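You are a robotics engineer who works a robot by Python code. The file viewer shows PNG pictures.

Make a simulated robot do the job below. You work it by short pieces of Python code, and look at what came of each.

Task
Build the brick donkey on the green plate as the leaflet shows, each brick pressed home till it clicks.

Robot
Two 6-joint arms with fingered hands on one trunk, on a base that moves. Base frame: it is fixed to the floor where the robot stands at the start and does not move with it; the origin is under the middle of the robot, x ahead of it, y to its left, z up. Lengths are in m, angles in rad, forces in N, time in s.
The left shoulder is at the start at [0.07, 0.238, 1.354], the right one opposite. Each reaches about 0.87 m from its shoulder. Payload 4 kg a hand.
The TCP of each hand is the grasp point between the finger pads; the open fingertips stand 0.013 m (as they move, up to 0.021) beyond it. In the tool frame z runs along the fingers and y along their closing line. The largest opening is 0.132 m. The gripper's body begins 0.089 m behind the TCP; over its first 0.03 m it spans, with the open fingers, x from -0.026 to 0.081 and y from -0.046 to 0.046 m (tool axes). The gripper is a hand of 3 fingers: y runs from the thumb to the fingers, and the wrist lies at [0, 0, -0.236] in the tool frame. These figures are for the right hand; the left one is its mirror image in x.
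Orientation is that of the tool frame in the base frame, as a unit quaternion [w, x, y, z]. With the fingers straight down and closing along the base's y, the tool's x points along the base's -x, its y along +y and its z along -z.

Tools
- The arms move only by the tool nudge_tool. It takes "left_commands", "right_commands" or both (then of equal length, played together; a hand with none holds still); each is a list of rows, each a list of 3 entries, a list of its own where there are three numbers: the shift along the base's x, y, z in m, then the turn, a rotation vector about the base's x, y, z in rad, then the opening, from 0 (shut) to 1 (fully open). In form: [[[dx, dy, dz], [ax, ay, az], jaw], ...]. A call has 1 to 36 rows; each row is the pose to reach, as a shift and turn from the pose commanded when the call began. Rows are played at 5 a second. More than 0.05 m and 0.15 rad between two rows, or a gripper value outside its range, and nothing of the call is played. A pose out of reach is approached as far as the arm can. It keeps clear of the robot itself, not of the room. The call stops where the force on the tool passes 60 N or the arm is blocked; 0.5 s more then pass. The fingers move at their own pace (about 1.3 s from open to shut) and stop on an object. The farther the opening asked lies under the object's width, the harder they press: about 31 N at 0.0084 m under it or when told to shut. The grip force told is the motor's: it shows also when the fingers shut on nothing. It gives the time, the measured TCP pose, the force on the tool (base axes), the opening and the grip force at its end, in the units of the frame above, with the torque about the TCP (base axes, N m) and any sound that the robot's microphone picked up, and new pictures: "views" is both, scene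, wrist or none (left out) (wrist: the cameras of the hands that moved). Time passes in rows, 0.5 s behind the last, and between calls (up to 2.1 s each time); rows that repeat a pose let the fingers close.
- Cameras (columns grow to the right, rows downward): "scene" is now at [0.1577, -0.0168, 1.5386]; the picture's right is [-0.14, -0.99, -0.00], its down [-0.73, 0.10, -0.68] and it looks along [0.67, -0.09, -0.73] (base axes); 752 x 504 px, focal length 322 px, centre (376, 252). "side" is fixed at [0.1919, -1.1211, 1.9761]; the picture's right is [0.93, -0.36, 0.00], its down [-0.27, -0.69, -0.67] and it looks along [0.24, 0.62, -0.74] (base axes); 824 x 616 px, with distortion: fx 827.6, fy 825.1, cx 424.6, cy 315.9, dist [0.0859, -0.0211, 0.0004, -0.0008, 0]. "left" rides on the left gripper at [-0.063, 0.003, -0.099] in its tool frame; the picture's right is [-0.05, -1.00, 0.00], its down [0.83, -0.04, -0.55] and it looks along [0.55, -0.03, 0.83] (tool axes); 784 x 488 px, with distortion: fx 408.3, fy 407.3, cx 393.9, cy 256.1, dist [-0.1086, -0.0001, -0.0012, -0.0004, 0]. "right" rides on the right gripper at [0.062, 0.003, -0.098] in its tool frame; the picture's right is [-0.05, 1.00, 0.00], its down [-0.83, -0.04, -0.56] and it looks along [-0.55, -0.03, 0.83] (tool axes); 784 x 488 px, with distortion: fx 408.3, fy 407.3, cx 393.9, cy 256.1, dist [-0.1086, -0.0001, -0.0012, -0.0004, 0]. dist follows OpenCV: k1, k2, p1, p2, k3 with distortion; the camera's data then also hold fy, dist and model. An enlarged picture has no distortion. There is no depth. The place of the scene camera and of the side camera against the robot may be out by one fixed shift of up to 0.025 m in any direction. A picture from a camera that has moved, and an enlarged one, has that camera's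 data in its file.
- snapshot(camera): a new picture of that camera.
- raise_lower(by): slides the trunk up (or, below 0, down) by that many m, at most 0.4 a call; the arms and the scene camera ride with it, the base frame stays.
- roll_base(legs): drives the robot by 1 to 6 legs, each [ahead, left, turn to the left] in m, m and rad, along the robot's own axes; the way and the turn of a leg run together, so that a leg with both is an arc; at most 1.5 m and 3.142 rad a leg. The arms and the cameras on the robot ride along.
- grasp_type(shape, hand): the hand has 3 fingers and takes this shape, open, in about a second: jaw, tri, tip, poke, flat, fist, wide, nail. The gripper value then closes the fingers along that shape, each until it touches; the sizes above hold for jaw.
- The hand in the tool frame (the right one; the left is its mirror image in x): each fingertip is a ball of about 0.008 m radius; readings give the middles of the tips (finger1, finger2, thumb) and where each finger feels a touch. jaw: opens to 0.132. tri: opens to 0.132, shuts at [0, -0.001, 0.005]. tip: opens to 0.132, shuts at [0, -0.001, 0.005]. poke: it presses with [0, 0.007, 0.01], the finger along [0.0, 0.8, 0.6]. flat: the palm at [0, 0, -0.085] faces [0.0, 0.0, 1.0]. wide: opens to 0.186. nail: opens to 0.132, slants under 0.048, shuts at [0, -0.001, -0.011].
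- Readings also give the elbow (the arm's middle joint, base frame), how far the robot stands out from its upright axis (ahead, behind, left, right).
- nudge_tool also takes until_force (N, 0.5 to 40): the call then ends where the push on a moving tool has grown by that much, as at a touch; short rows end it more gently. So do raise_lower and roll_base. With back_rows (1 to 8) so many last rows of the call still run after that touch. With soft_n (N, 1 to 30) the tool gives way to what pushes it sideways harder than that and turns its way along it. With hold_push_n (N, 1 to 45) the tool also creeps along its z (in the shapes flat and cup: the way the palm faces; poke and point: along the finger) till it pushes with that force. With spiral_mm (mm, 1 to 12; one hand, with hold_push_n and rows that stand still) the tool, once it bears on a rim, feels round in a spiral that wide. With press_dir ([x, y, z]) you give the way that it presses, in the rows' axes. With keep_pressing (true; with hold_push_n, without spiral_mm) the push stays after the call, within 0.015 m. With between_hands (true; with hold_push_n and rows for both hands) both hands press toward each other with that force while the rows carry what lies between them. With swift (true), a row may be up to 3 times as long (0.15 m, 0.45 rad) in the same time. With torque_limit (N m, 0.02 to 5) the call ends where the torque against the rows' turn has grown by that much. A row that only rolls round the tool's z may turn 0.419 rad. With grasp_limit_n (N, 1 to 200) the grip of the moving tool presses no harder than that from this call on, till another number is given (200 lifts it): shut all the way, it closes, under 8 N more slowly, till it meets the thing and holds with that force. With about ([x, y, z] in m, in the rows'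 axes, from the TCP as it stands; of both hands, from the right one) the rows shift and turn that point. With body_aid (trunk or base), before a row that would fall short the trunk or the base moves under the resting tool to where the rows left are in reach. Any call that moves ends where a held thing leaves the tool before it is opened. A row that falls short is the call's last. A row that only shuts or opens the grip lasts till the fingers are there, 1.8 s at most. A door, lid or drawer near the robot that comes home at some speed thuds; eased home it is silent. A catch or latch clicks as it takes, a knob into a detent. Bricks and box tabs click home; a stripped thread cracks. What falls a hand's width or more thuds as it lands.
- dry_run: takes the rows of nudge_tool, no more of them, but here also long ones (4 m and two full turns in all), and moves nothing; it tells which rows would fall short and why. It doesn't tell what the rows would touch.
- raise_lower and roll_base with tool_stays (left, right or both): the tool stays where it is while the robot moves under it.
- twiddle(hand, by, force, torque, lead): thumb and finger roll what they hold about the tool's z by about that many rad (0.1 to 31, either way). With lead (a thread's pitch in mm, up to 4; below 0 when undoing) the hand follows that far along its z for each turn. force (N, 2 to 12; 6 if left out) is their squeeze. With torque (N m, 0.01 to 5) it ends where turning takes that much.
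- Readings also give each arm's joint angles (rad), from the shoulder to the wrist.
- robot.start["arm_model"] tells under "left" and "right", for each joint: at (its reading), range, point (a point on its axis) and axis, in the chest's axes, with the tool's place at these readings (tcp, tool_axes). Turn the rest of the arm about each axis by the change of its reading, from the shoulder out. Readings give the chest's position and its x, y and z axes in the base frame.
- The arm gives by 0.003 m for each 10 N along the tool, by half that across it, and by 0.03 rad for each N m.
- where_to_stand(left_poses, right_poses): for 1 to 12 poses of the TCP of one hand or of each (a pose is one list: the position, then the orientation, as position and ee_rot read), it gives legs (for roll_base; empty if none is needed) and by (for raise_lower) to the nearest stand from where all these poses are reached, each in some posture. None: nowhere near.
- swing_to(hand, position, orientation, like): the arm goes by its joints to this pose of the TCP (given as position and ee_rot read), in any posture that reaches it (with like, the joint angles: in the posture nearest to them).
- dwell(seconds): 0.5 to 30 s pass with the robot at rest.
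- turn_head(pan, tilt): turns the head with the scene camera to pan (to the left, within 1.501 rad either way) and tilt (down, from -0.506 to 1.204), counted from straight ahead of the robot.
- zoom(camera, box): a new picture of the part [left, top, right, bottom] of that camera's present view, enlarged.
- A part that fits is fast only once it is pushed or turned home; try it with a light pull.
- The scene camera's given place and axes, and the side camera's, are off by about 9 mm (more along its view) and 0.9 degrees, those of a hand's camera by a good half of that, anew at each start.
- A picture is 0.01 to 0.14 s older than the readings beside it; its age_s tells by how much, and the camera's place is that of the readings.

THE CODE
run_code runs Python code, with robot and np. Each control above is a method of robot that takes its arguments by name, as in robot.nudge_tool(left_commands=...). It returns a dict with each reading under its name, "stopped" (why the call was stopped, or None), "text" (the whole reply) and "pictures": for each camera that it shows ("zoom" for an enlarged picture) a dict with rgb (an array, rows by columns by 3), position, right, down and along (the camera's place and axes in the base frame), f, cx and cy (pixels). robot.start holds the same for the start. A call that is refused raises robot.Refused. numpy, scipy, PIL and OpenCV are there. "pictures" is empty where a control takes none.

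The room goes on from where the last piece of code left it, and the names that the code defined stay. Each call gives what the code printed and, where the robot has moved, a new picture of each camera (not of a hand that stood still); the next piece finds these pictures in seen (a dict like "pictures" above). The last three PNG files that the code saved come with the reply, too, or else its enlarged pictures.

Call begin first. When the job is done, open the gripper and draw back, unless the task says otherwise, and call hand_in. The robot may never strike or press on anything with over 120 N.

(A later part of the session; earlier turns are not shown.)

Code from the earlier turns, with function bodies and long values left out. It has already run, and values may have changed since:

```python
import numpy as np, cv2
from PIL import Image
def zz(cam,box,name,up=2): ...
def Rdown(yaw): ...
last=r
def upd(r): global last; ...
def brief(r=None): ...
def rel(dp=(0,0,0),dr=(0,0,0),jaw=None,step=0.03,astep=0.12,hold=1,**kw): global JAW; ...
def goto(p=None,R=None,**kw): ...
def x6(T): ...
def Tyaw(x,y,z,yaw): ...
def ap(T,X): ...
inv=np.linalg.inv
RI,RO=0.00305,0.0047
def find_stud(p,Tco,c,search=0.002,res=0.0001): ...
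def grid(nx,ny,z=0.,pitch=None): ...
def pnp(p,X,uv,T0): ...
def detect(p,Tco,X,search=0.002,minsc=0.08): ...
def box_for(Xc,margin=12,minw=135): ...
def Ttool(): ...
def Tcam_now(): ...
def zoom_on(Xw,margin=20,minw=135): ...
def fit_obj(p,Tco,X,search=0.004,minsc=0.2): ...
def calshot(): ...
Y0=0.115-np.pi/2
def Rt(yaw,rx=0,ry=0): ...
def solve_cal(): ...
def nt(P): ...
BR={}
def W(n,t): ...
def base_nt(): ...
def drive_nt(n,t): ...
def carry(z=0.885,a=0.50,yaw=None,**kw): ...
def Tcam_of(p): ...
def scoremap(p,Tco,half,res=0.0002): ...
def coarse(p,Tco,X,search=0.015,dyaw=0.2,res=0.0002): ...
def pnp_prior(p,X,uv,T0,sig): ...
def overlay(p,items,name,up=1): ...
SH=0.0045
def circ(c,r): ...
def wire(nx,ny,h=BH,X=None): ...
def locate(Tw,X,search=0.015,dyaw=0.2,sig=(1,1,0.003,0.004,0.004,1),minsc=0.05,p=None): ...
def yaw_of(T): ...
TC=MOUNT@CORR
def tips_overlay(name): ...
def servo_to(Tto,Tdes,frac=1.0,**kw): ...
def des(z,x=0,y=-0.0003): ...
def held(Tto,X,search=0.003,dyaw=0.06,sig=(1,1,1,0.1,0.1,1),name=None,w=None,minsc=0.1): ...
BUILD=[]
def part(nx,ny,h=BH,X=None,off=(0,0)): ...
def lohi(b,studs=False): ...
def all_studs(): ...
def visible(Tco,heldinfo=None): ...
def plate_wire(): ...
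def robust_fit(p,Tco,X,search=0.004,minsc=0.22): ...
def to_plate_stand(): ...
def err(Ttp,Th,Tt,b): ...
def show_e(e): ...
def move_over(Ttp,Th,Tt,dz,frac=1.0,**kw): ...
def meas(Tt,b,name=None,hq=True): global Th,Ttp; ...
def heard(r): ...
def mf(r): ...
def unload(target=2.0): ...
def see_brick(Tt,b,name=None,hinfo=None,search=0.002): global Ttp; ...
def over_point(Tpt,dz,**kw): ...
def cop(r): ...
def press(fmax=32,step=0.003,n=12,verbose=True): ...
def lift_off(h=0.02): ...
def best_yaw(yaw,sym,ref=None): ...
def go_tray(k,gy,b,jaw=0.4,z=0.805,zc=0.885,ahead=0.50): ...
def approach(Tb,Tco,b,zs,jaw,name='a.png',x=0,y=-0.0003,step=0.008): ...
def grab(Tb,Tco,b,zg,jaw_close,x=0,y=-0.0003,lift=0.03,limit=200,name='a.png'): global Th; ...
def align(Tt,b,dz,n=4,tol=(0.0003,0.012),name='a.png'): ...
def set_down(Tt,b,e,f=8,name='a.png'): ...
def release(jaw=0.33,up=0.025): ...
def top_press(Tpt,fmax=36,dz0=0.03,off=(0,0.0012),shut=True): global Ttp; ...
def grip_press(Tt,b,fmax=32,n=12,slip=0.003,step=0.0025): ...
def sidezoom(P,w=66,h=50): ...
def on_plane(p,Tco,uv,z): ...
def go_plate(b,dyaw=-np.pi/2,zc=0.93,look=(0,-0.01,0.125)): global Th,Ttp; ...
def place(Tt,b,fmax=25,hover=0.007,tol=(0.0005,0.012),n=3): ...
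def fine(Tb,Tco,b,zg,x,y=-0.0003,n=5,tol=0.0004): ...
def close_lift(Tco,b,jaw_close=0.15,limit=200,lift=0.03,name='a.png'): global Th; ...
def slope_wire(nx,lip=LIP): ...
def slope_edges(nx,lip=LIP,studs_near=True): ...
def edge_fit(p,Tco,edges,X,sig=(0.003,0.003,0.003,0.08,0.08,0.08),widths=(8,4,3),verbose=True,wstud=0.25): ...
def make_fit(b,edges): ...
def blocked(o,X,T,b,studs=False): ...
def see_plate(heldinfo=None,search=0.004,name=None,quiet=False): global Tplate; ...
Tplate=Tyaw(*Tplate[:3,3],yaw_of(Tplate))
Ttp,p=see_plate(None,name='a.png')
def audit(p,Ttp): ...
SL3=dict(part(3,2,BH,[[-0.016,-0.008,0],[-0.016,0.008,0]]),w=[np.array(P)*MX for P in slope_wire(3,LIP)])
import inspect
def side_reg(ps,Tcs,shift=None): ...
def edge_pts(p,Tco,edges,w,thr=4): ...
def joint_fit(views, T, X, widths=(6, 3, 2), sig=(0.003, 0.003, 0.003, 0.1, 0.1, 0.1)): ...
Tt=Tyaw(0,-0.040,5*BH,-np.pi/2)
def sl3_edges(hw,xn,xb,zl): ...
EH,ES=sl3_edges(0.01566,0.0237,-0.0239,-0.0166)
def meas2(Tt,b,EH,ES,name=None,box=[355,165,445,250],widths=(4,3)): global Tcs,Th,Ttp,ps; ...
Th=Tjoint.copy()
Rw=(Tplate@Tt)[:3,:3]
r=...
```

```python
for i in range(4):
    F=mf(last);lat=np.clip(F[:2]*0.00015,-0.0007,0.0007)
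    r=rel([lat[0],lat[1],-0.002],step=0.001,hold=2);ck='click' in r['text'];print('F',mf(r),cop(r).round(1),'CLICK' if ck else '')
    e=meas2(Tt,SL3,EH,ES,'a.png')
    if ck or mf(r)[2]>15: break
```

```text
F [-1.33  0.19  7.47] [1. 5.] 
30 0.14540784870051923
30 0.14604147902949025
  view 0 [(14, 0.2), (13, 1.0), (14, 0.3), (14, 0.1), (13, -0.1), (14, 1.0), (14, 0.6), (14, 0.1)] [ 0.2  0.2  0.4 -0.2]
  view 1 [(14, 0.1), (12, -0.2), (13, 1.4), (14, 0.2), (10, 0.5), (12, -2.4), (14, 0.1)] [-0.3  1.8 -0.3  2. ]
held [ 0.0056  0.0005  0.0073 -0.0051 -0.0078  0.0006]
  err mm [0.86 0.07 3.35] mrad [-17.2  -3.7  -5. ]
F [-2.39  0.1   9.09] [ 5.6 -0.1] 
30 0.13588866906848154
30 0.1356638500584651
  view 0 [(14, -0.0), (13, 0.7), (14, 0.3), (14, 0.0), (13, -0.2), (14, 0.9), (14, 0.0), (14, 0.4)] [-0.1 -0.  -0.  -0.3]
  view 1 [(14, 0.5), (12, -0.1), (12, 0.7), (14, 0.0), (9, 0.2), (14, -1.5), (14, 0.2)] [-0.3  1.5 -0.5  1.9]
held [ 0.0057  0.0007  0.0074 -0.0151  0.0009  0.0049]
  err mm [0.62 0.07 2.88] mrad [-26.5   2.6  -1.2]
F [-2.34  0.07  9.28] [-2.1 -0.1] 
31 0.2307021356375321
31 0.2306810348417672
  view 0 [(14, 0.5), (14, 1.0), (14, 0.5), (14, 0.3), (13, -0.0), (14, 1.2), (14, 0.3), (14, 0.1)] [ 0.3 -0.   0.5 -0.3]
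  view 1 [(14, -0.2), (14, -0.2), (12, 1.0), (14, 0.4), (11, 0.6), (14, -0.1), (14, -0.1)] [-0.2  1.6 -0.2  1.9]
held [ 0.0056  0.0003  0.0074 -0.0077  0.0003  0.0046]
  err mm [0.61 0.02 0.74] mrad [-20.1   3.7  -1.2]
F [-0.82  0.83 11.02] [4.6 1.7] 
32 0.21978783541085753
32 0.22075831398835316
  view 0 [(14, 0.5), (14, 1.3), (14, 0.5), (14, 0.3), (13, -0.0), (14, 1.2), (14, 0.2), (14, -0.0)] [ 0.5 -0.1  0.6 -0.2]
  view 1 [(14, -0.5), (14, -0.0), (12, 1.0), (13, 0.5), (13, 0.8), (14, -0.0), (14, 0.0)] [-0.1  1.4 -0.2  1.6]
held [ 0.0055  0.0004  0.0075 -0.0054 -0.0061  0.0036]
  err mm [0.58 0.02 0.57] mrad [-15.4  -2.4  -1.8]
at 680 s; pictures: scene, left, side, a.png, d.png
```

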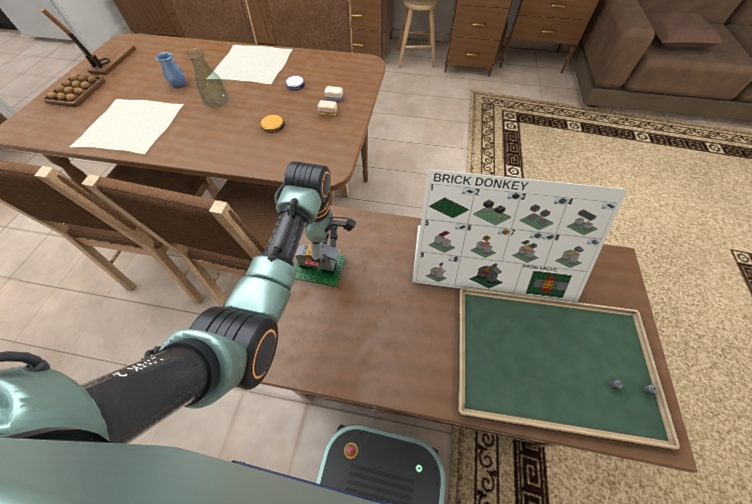

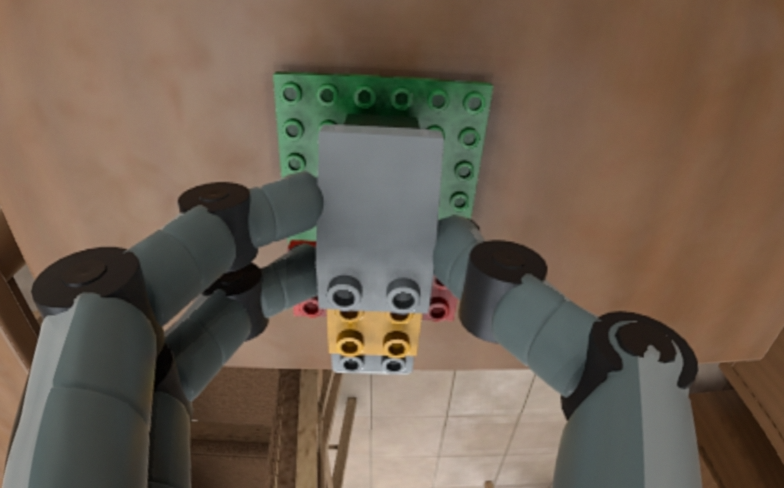

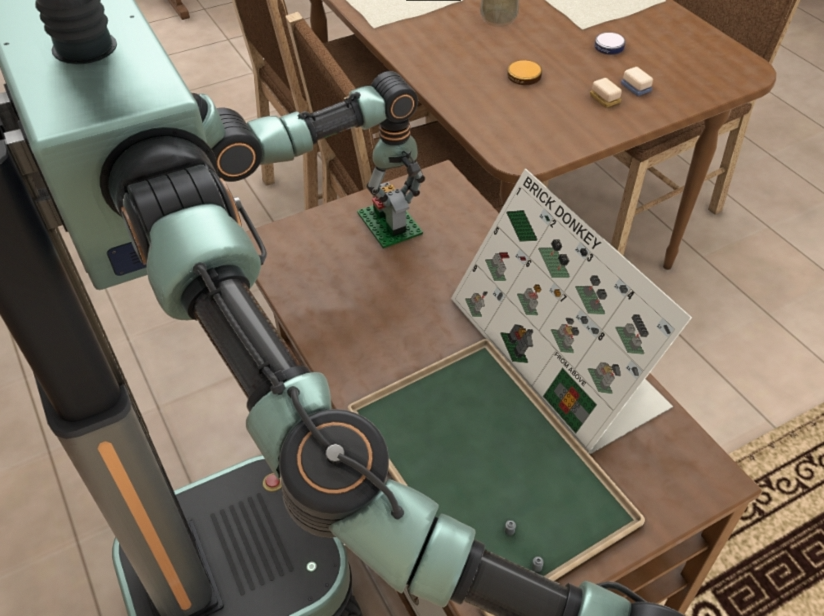

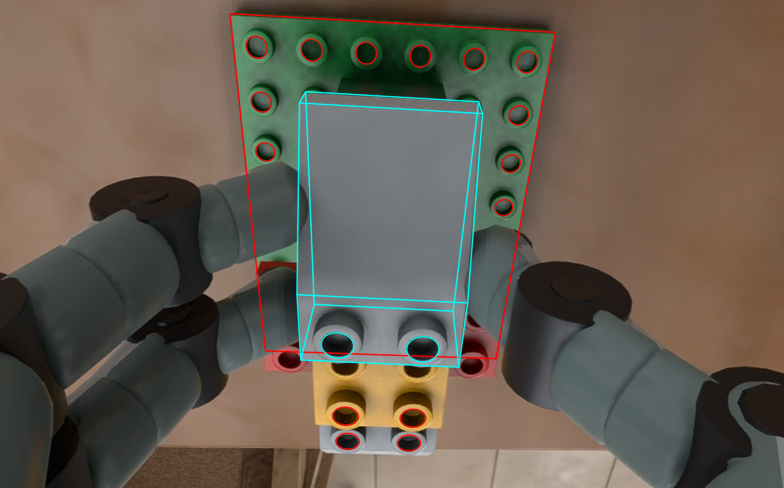

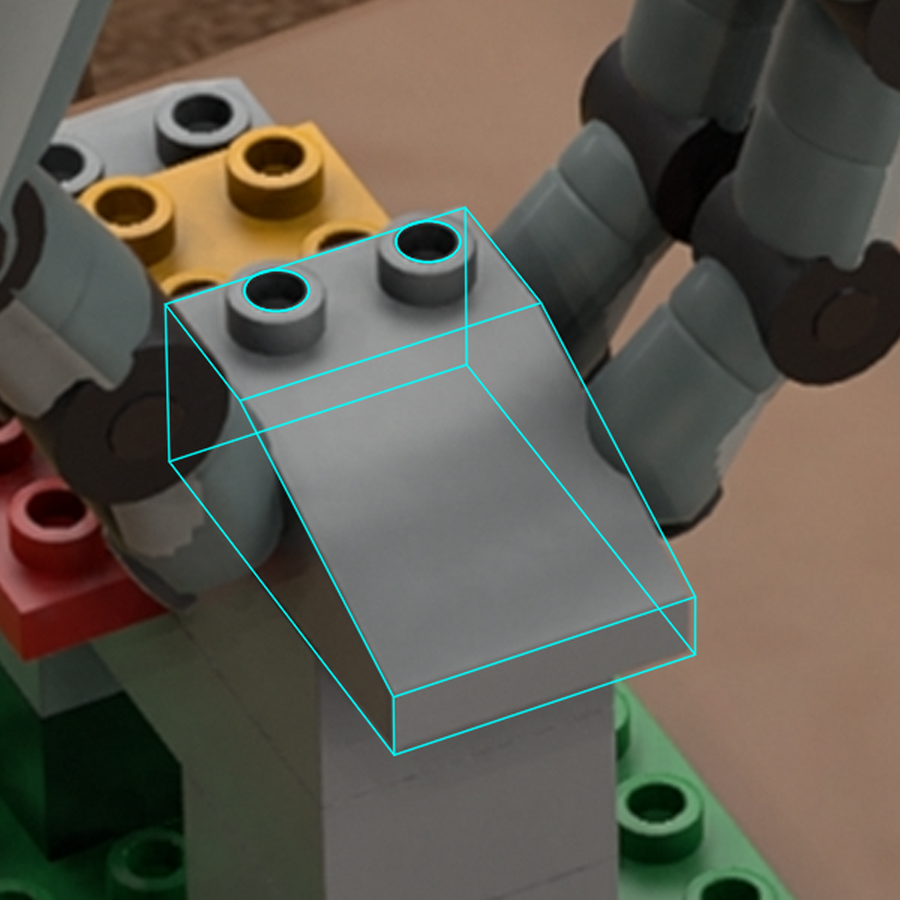

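```python
print([l for l in last['text'].split('\n') if 'heard' in l or 'sound' in l])
for i in range(4):
    F=mf(last);lat=np.clip(F[:2]*0.00015,-0.0007,0.0007)
    r=rel([lat[0],lat[1],-0.0015],step=0.001,hold=2);ck='click' in r['text'];print('F',mf(r),cop(r).round(1),'CLICK' if ck else '')
    e=meas2(Tt,SL3,EH,ES,'a.png')
    if ck or mf(r)[2]>19: break
```

```text
[]
F [-1.19  0.12 14.02] [ 3.2 -0.8] CLICK
32 0.23845376282903818
32 0.23948749939352817
  view 0 [(14, 0.5), (14, 1.2), (14, 0.4), (14, 0.3), (13, -0.0), (14, 1.0), (14, 0.3), (14, -0.2)] [ 0.6 -0.1  0.8 -0.2]
  view 1 [(14, -0.4), (13, -0.3), (12, 0.9), (13, 0.5), (11, 0.9), (14, -0.0), (14, -0.1)] [-0.2  1.6 -0.2  1.7]
held [ 0.0055 -0.0002  0.0079  0.0074 -0.0058  0.0043]
  err mm [0.56 0.01 0.25] mrad [ 0.7 -3.1 -1.9]
at 681 s; pictures: scene, side, a.png, d.png
```

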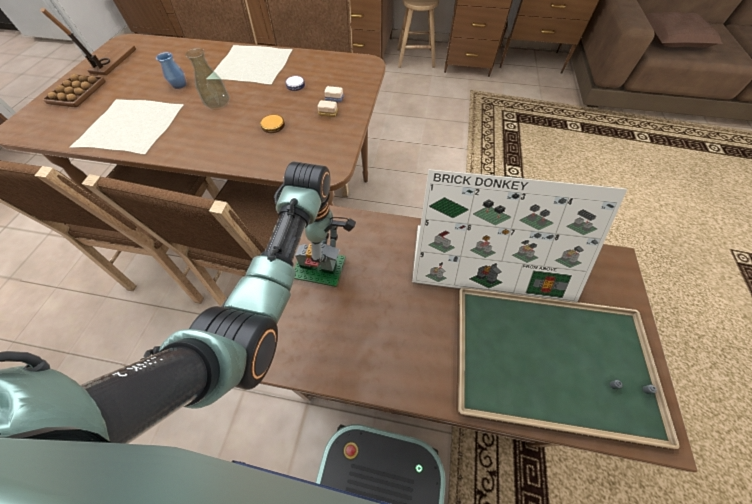

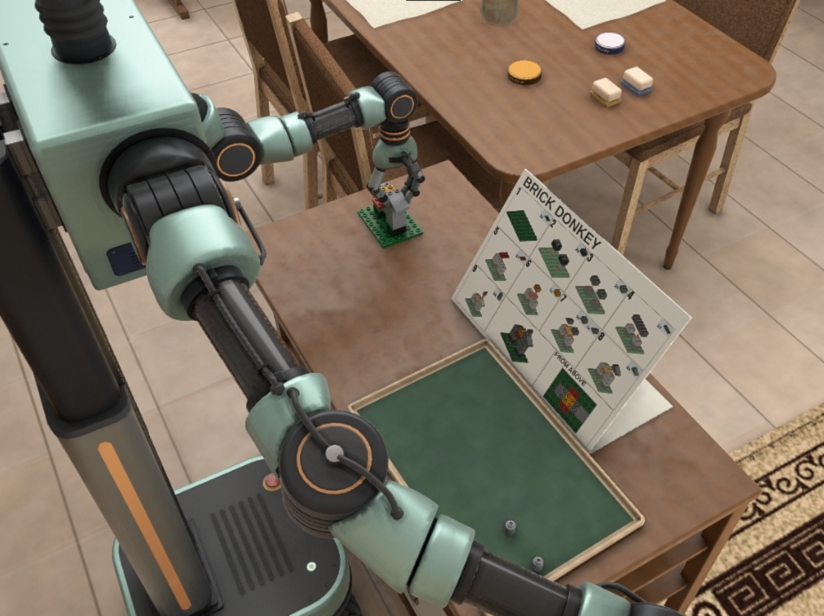

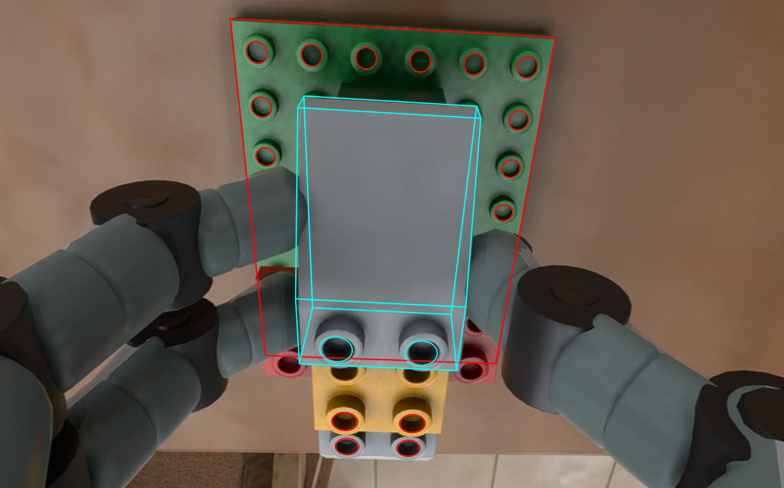

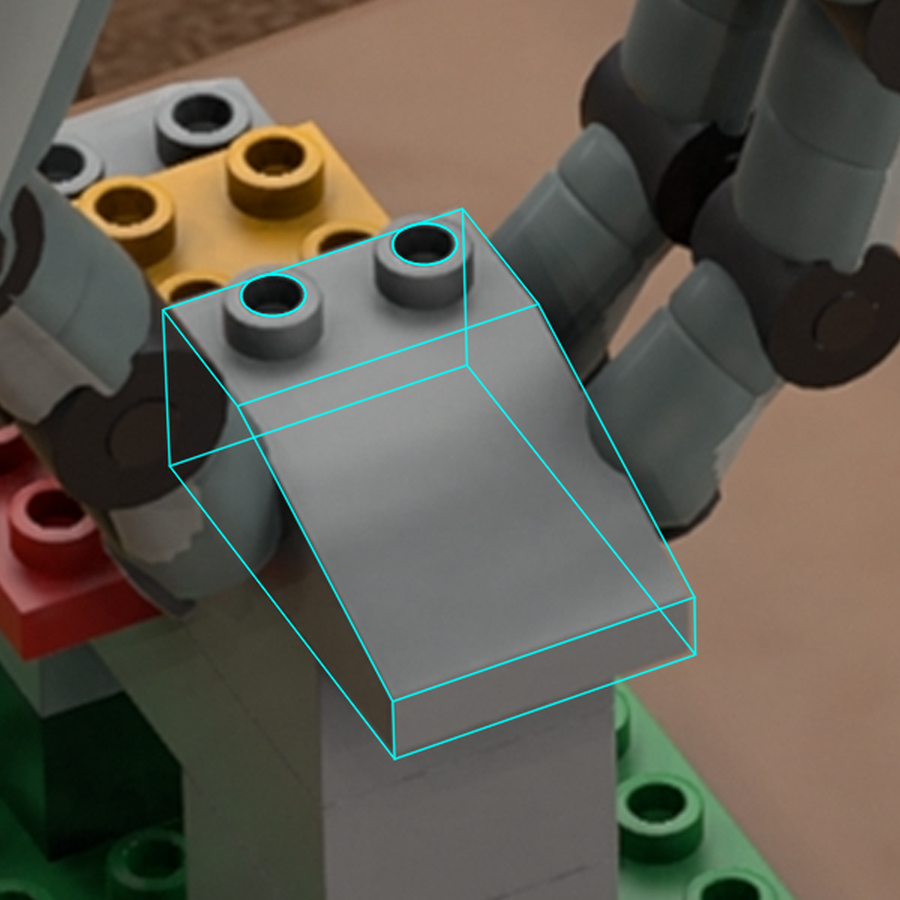

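```python
release(jaw=0.36,up=0.035)
BUILD.append(dict(SL3,T=Tt,name='head'))
Ttp,p=see_plate(None,name='a.png');audit(p,Ttp)
zz('side',[355,165,445,250],'b.png',1)
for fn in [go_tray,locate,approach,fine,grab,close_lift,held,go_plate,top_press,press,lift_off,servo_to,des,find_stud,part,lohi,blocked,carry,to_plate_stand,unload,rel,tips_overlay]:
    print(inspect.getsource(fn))
```

```text
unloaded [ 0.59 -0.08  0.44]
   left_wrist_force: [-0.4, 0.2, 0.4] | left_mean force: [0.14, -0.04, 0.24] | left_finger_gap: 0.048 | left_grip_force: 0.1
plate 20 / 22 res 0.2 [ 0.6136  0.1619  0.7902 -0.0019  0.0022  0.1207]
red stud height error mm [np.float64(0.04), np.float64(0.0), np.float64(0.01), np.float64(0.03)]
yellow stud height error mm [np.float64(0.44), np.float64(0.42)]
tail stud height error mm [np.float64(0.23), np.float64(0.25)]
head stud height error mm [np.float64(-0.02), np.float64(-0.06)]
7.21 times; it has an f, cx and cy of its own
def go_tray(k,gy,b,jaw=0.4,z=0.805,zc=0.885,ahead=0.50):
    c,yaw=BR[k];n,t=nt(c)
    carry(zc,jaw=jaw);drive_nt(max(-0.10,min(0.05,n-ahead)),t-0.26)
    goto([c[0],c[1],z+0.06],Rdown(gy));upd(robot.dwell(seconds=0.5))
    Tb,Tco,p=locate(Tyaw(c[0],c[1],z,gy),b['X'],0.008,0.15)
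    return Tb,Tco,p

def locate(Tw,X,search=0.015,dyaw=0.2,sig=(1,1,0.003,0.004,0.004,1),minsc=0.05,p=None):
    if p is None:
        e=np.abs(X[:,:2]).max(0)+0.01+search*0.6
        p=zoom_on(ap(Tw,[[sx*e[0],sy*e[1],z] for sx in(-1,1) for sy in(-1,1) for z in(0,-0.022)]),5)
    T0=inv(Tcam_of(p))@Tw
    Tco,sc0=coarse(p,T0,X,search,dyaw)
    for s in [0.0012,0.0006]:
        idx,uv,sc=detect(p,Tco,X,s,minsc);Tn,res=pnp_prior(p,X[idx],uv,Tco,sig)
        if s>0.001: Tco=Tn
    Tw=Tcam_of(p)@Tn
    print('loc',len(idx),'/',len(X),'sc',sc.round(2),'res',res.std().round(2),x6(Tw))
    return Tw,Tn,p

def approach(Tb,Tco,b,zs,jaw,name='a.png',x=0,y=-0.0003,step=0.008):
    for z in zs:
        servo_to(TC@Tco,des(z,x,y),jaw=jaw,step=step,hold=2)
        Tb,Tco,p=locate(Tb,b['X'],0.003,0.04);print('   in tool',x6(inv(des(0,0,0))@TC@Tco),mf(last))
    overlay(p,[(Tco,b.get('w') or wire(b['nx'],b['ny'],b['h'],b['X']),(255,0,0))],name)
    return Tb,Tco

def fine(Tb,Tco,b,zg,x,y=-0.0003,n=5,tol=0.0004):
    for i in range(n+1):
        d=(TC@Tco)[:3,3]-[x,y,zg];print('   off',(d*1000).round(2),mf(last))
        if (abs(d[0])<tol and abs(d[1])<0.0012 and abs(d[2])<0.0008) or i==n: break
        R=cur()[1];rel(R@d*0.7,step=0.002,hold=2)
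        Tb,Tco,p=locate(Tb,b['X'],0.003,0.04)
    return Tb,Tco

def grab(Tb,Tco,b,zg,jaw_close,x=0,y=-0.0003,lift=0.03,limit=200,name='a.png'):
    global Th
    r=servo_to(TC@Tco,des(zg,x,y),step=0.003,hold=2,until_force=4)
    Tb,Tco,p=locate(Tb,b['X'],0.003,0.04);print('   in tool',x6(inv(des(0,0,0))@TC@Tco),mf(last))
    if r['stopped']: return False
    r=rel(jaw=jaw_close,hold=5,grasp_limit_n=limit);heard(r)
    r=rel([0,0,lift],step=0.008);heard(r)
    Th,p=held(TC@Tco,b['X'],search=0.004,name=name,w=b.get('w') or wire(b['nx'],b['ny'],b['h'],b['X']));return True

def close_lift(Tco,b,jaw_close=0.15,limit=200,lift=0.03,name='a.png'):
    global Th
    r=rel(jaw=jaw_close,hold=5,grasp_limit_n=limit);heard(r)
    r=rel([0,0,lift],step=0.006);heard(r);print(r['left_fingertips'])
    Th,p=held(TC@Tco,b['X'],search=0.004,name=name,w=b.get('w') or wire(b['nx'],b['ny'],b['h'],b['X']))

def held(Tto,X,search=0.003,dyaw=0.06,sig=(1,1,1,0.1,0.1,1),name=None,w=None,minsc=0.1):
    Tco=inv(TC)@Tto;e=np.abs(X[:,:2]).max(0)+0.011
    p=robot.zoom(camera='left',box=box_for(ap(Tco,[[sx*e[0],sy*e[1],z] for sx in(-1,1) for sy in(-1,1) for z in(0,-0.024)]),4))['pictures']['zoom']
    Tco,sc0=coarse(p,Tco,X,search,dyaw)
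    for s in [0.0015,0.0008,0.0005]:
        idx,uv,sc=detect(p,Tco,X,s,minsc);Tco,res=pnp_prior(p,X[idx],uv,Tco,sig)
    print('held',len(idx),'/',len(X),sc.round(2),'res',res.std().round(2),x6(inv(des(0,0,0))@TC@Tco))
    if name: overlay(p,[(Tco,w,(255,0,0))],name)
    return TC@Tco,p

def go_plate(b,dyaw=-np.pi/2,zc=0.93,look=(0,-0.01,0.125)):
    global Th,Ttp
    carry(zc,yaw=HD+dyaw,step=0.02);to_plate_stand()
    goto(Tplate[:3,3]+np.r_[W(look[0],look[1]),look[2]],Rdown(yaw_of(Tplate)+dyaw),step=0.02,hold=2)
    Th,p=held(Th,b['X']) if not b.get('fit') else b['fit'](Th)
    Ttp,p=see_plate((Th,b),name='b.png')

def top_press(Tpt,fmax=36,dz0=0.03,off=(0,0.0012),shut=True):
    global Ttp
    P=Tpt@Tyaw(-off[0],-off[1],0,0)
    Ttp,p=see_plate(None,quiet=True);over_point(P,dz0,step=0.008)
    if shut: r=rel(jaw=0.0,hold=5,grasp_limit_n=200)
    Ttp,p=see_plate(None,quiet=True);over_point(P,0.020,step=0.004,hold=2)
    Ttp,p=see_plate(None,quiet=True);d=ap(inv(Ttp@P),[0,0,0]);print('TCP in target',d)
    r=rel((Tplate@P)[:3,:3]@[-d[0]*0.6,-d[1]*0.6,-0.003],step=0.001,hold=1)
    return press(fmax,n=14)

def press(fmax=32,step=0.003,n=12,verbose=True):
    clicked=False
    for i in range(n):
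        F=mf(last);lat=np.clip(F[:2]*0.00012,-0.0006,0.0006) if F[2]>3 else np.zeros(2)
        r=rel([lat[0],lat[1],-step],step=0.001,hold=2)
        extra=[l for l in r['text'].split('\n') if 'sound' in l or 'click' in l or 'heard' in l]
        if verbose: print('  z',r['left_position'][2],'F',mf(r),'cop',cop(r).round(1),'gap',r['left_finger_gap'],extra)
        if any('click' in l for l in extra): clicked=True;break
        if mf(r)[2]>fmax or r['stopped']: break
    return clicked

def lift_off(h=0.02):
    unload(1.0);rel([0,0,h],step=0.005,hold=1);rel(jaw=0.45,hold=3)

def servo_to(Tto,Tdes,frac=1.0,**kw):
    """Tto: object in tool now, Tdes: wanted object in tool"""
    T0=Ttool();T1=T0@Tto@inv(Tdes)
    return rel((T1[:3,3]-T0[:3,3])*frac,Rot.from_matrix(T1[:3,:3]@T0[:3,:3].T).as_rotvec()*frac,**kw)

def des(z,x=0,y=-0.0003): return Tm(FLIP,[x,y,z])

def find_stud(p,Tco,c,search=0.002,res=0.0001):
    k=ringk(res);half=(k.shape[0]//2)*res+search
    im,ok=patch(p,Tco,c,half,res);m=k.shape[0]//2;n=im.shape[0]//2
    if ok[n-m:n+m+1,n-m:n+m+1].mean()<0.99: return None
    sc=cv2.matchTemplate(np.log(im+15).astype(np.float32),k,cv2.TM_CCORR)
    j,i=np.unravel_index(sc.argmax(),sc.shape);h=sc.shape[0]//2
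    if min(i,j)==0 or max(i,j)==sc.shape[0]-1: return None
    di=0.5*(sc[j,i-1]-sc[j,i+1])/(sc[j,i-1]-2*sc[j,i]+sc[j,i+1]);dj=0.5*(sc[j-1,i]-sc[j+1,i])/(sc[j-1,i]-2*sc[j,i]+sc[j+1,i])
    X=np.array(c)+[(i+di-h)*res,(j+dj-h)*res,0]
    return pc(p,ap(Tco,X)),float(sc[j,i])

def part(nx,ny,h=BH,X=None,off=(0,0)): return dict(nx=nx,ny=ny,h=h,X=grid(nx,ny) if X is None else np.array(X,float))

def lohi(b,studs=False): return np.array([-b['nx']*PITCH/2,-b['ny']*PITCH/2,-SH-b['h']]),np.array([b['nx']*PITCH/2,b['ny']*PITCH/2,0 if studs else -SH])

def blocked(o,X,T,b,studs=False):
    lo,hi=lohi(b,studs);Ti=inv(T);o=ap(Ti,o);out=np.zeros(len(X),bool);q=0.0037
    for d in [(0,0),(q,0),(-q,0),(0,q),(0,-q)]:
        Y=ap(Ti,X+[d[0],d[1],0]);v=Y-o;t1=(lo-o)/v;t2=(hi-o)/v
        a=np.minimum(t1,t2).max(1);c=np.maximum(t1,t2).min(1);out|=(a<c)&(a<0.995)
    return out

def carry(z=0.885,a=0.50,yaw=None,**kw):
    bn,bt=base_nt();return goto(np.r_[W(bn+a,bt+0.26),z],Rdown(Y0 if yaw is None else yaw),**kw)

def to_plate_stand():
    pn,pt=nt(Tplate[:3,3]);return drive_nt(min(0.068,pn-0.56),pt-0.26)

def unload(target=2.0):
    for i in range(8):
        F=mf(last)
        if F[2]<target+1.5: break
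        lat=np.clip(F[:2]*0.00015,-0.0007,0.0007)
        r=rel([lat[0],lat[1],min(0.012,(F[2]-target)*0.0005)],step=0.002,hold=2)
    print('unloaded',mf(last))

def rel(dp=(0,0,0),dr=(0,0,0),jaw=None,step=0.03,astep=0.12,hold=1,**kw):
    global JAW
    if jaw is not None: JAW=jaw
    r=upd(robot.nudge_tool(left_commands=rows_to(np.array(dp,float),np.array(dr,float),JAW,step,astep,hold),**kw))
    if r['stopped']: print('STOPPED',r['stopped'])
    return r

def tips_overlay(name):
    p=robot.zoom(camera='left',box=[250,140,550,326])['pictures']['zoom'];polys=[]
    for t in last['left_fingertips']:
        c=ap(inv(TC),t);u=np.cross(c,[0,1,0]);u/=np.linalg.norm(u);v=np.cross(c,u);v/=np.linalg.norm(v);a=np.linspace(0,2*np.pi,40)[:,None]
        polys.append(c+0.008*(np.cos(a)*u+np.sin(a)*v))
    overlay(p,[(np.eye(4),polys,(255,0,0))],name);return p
at 687 s; pictures: scene, left, side, a.png, b.png
```

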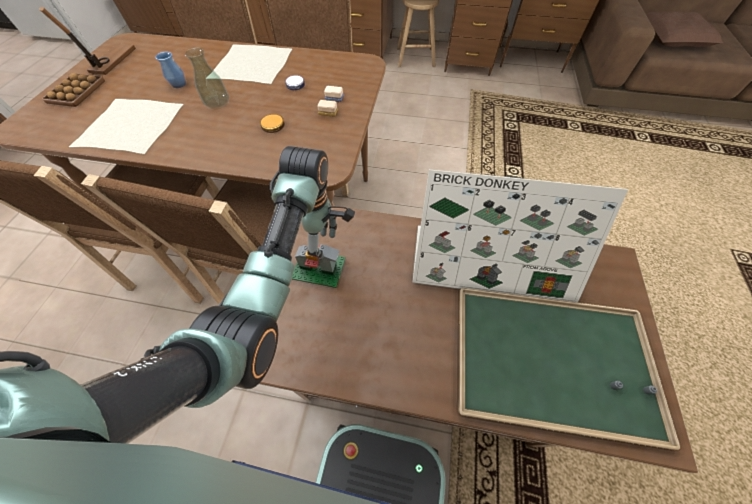

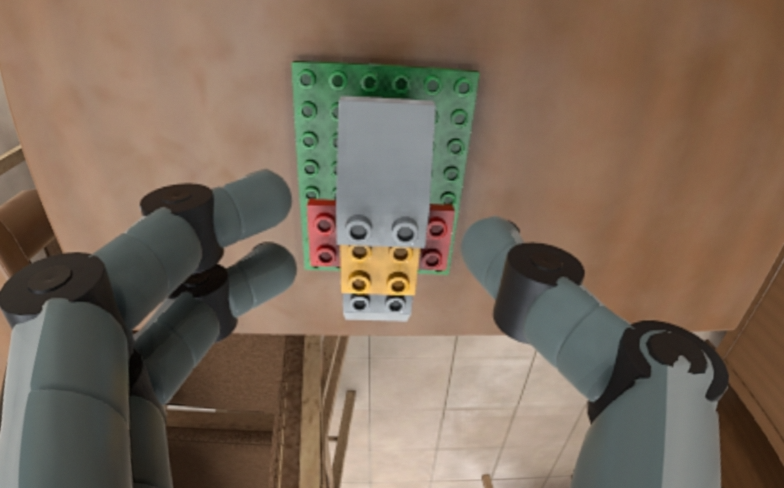

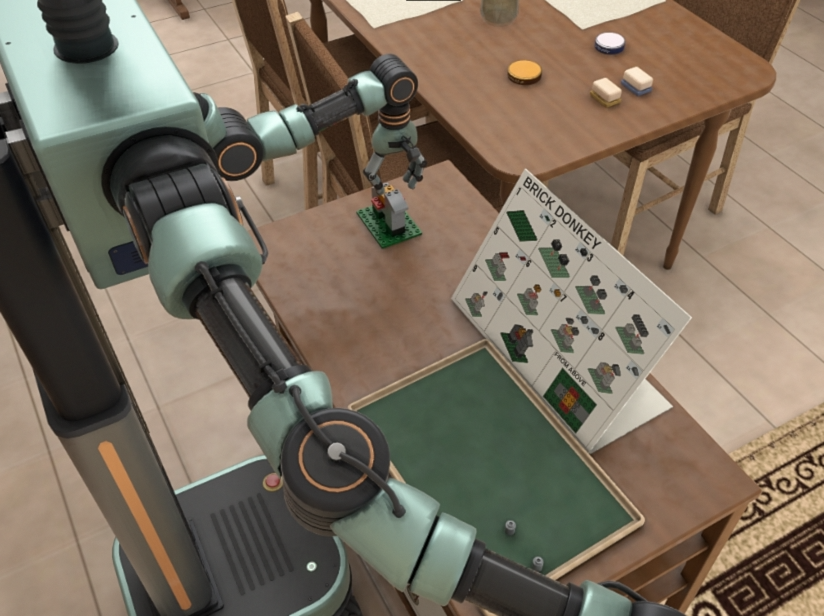

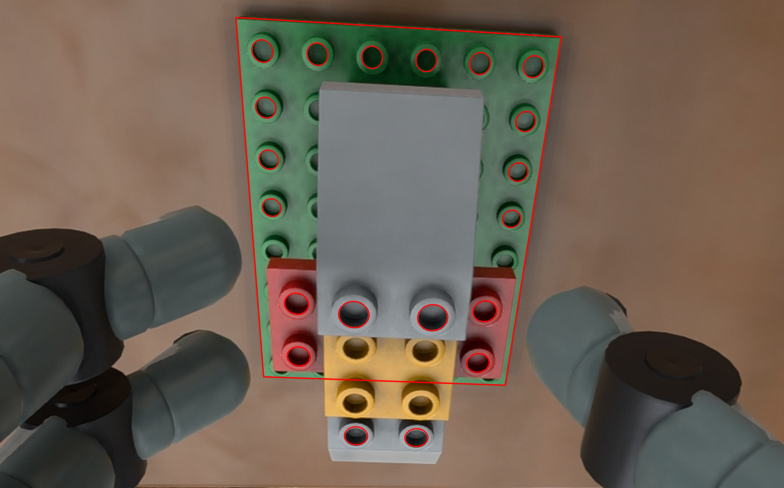

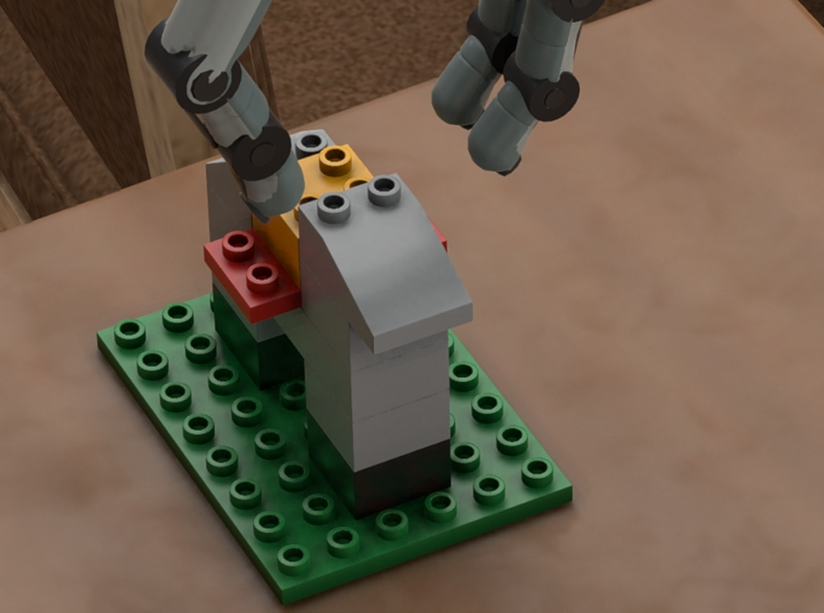

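```python
rel([0,0,0.035],step=0.02)
c,_=BR['r1'];n,t=nt(c)
carry(0.95,jaw=0.35);drive_nt(max(-0.10,min(0.05,n-0.50)),t-0.26-0.02)
goto([c[0],c[1],0.8065+0.06],Rdown(Y0));upd(robot.dwell(seconds=0.5))
p=robot.zoom(camera='left',box=[242,20,542,320])['pictures']['zoom'];Image.fromarray(np.asarray(p['rgb']).astype(np.uint8)).save('a.png');print(brief(last) if False else last['left_position'],last['left_joint angles'])
```

```text
base nt [-0.0295 -0.9244] odo [0.0767, -0.9188, 0.107] chest [0.0768, -0.9217, 1.3992] [0.9939, 0.1101, -0.0018] None
[0.5457, -0.5896, 0.8643] [0.274, 0.094, 0.0, 1.395, 0.091, -1.665, -0.01]
at 696 s; pictures: scene, right, left, side, a.png
```

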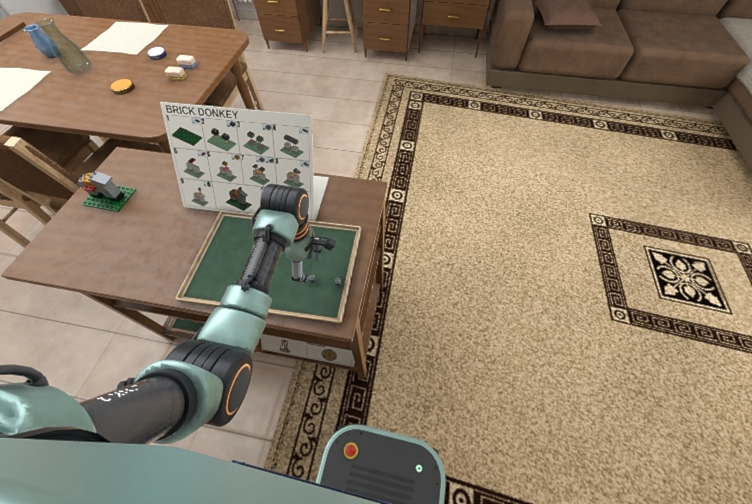

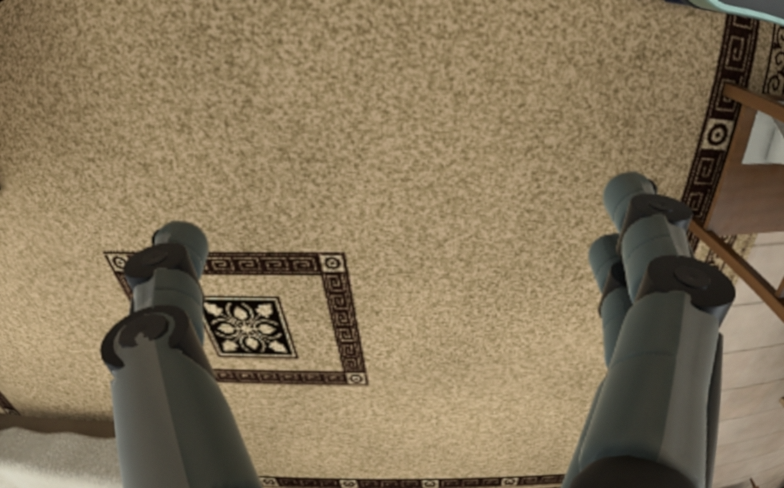

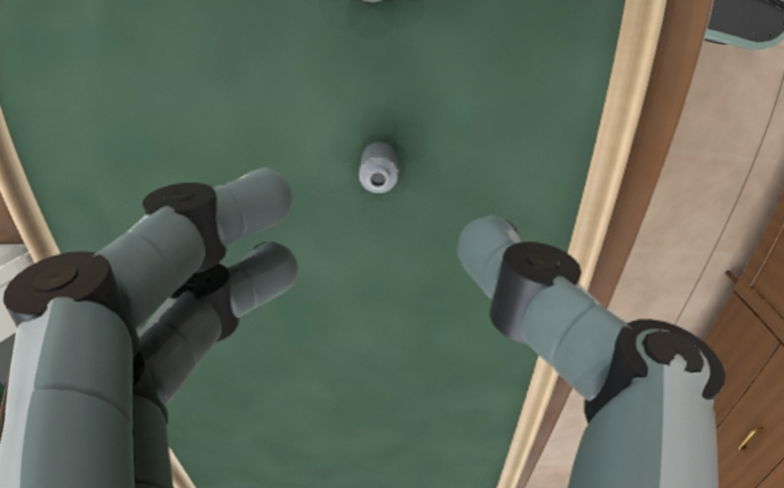

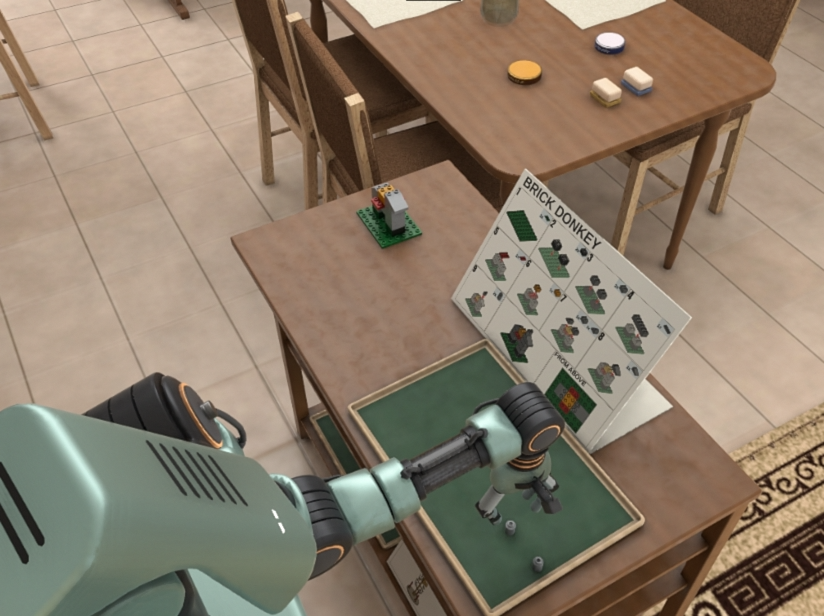

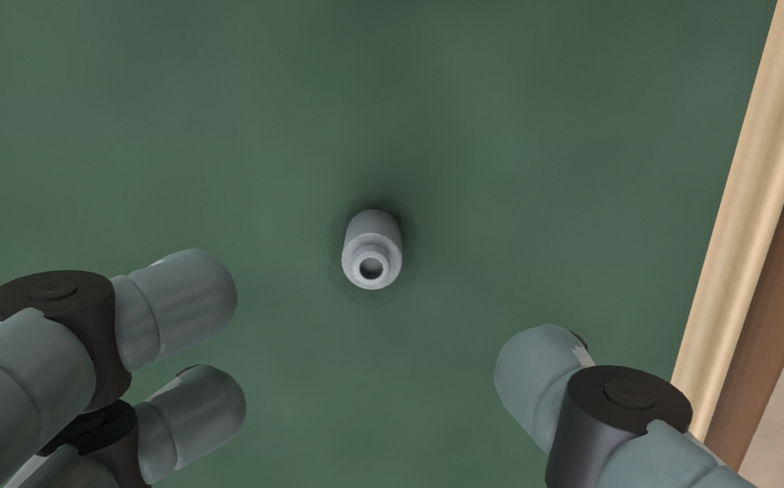

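```python
print(RI)
def arc(r,z,a0,a1,n=24):
    a=np.linspace(a0,a1,n);return np.c_[r*np.cos(a),r*np.sin(a),np.full(n,z)]
def cyl_edges(Tco,R=0.0078,RO=0.0048,zb=-0.0237):
    o=inv(Tco)[:3,3];a=np.arctan2(o[1],o[0]);s=np.arccos(R/np.hypot(o[0],o[1]))
    E=[arc(R,-SH,a+np.pi-1.45,a+np.pi+1.45),arc(R,-SH,a-1.3,a+1.3),arc(R,zb,a-1.25,a+1.25)]
    for sg in(-1,1):
        q=np.array([R*np.cos(a+sg*s),R*np.sin(a+sg*s),0]);E.append(np.array([q+[0,0,-SH],q+[0,0,zb]]))
    E.append(arc(RO,0,a-1.2,a+1.2))
    return E
X1=np.zeros((1,3))
def zoom_cyl(Tco,m=0.004):
    return robot.zoom(camera='left',box=box_for(ap(Tco,[[sx*(0.008+m),sy*(0.008+m),z] for sx in(-1,1) for sy in(-1,1) for z in(0,-0.024)]),4))['pictures']['zoom']
def stud1(p,Tco,search):
    f=find_stud(p,Tco,X1[0],search);return f
Tw=Tyaw(c[0],c[1],0.8065,Y0)
Tco=inv(Tcam_now())@Tw;p=zoom_cyl(Tco,0.008);f=stud1(p,Tco,0.008);print(f)
Tco,res=pnp_prior(p,X1,f[0][None],Tco,(1,1,0.0005,0.001,0.001,0.001));print(x6(Tcam_of(p)@Tco))
overlay(p,[(Tco,cyl_edges(Tco)+[circ(X1[0],RI)],(255,0,0))],'a.png')
Image.fromarray(np.asarray(p['rgb']).astype(np.uint8)).save('b.png');print(p['f'])
```

```text
0.00305
(array([365.0953, 339.6684]), 0.4800405502319336)
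[ 0.5469 -0.5867  0.8054 -0.0039 -0.0023 -1.4557]
1814.8
at 696 s; pictures: a.png, b.png
```

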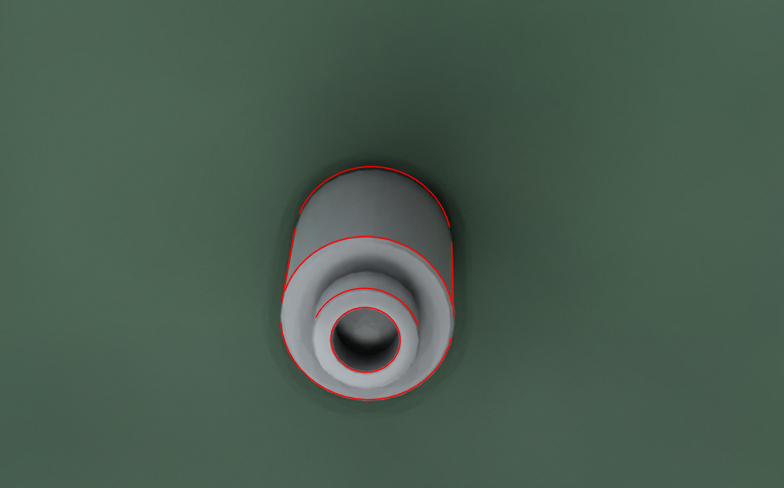

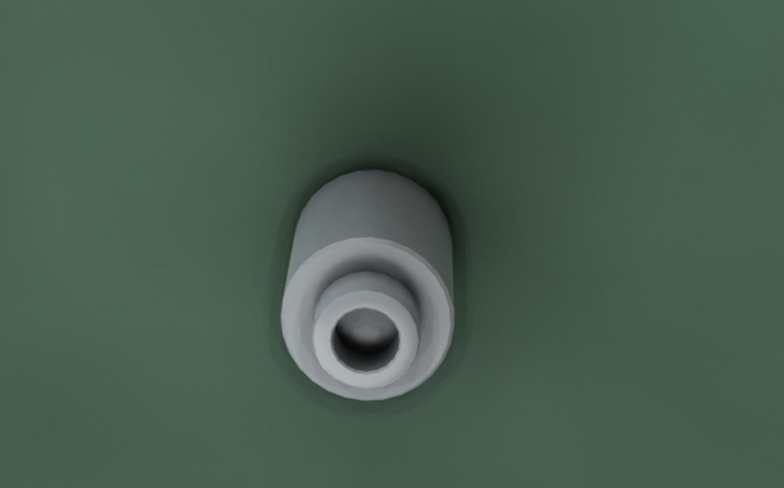

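```python
RC=0.0078
def cyl_fit(Tco,search=0.003,sig=(0.003,0.003,0.003,0.003,0.003,0.001),name=None,p=None,widths=(6,3,2.5),verbose=True,use=None):
    if p is None: p=zoom_cyl(Tco,0.002+search)
    f=stud1(p,Tco,search)
    if f is None: print('no stud');return Tco,p
    Tco,res=pnp_prior(p,X1,f[0][None],Tco,(1,1,0.0005,0.001,0.001,0.001))
    E=cyl_edges(Tco,RC)
    if use is not None: E=[E[i] for i in use]
    Tco=edge_fit(p,Tco,E,X1,sig=sig,widths=widths,verbose=verbose)
    if name: overlay(p,[(Tco,cyl_edges(Tco,RC)+[circ(X1[0],RI)],(255,0,0))],name)
    return Tco,p
def upright(Tco):
    Tw=Tcam_now()@Tco;Tu=Tyaw(Tw[0,3],Tw[1,3],Tw[2,3],yaw_of(Tw));return inv(Tcam_now())@Tu
Tco,p=cyl_fit(upright(Tco),0.002);Tb=Tcam_of(p)@Tco;print(x6(Tb))
for z in (0.035,0.018):
    servo_to(TC@upright(Tco),des(z,0,0.0015),jaw=0.27,step=0.008,hold=2)
    Tco,p=cyl_fit(upright(inv(Tcam_now())@Tb),0.003,name='a.png');Tb=Tcam_of(p)@Tco;print(x6(Tb),x6(inv(des(0,0,0))@TC@Tco),mf(last))
print(last['left_fingertips'])
```

```text
edges [(23, 0.2), (22, -0.1), (23, 0.2), (13, -0.7), (14, 0.5), (15, 2.3)] studs 1 [0.3 0.5]
[ 0.5468 -0.5864  0.8049  0.0021  0.0072 -1.4558]
   edges [(23, 0.3), (22, -0.3), (23, 0.2), (13, -0.8), (14, 0.8), (19, 2.1)] studs 1 [0.3 0.6]
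[ 0.5475 -0.5849  0.8071  0.0033  0.0061 -1.4574] [ 0.0005  0.0017 -0.036  -0.0044  0.0128 -0.004 ] [-0.19  0.02 -0.17]
   edges [(21, 0.4), (21, -0.4), (23, 0.3), (13, -1.0), (14, 0.8), (21, 2.0)] studs 1 [-0.   0.5]
[ 0.5456 -0.5849  0.8068  0.0035  0.0072 -1.456 ] [-0.0002  0.0022 -0.0177 -0.0016  0.0114  0.0057] [ 0.51  0.34 -0.39]
[[-0.0114, 0.0265, 0.006], [0.0116, 0.0245, 0.0051], [0.0003, -0.0269, 0.0041]]
at 698 s; pictures: scene, left, side, a.png
```

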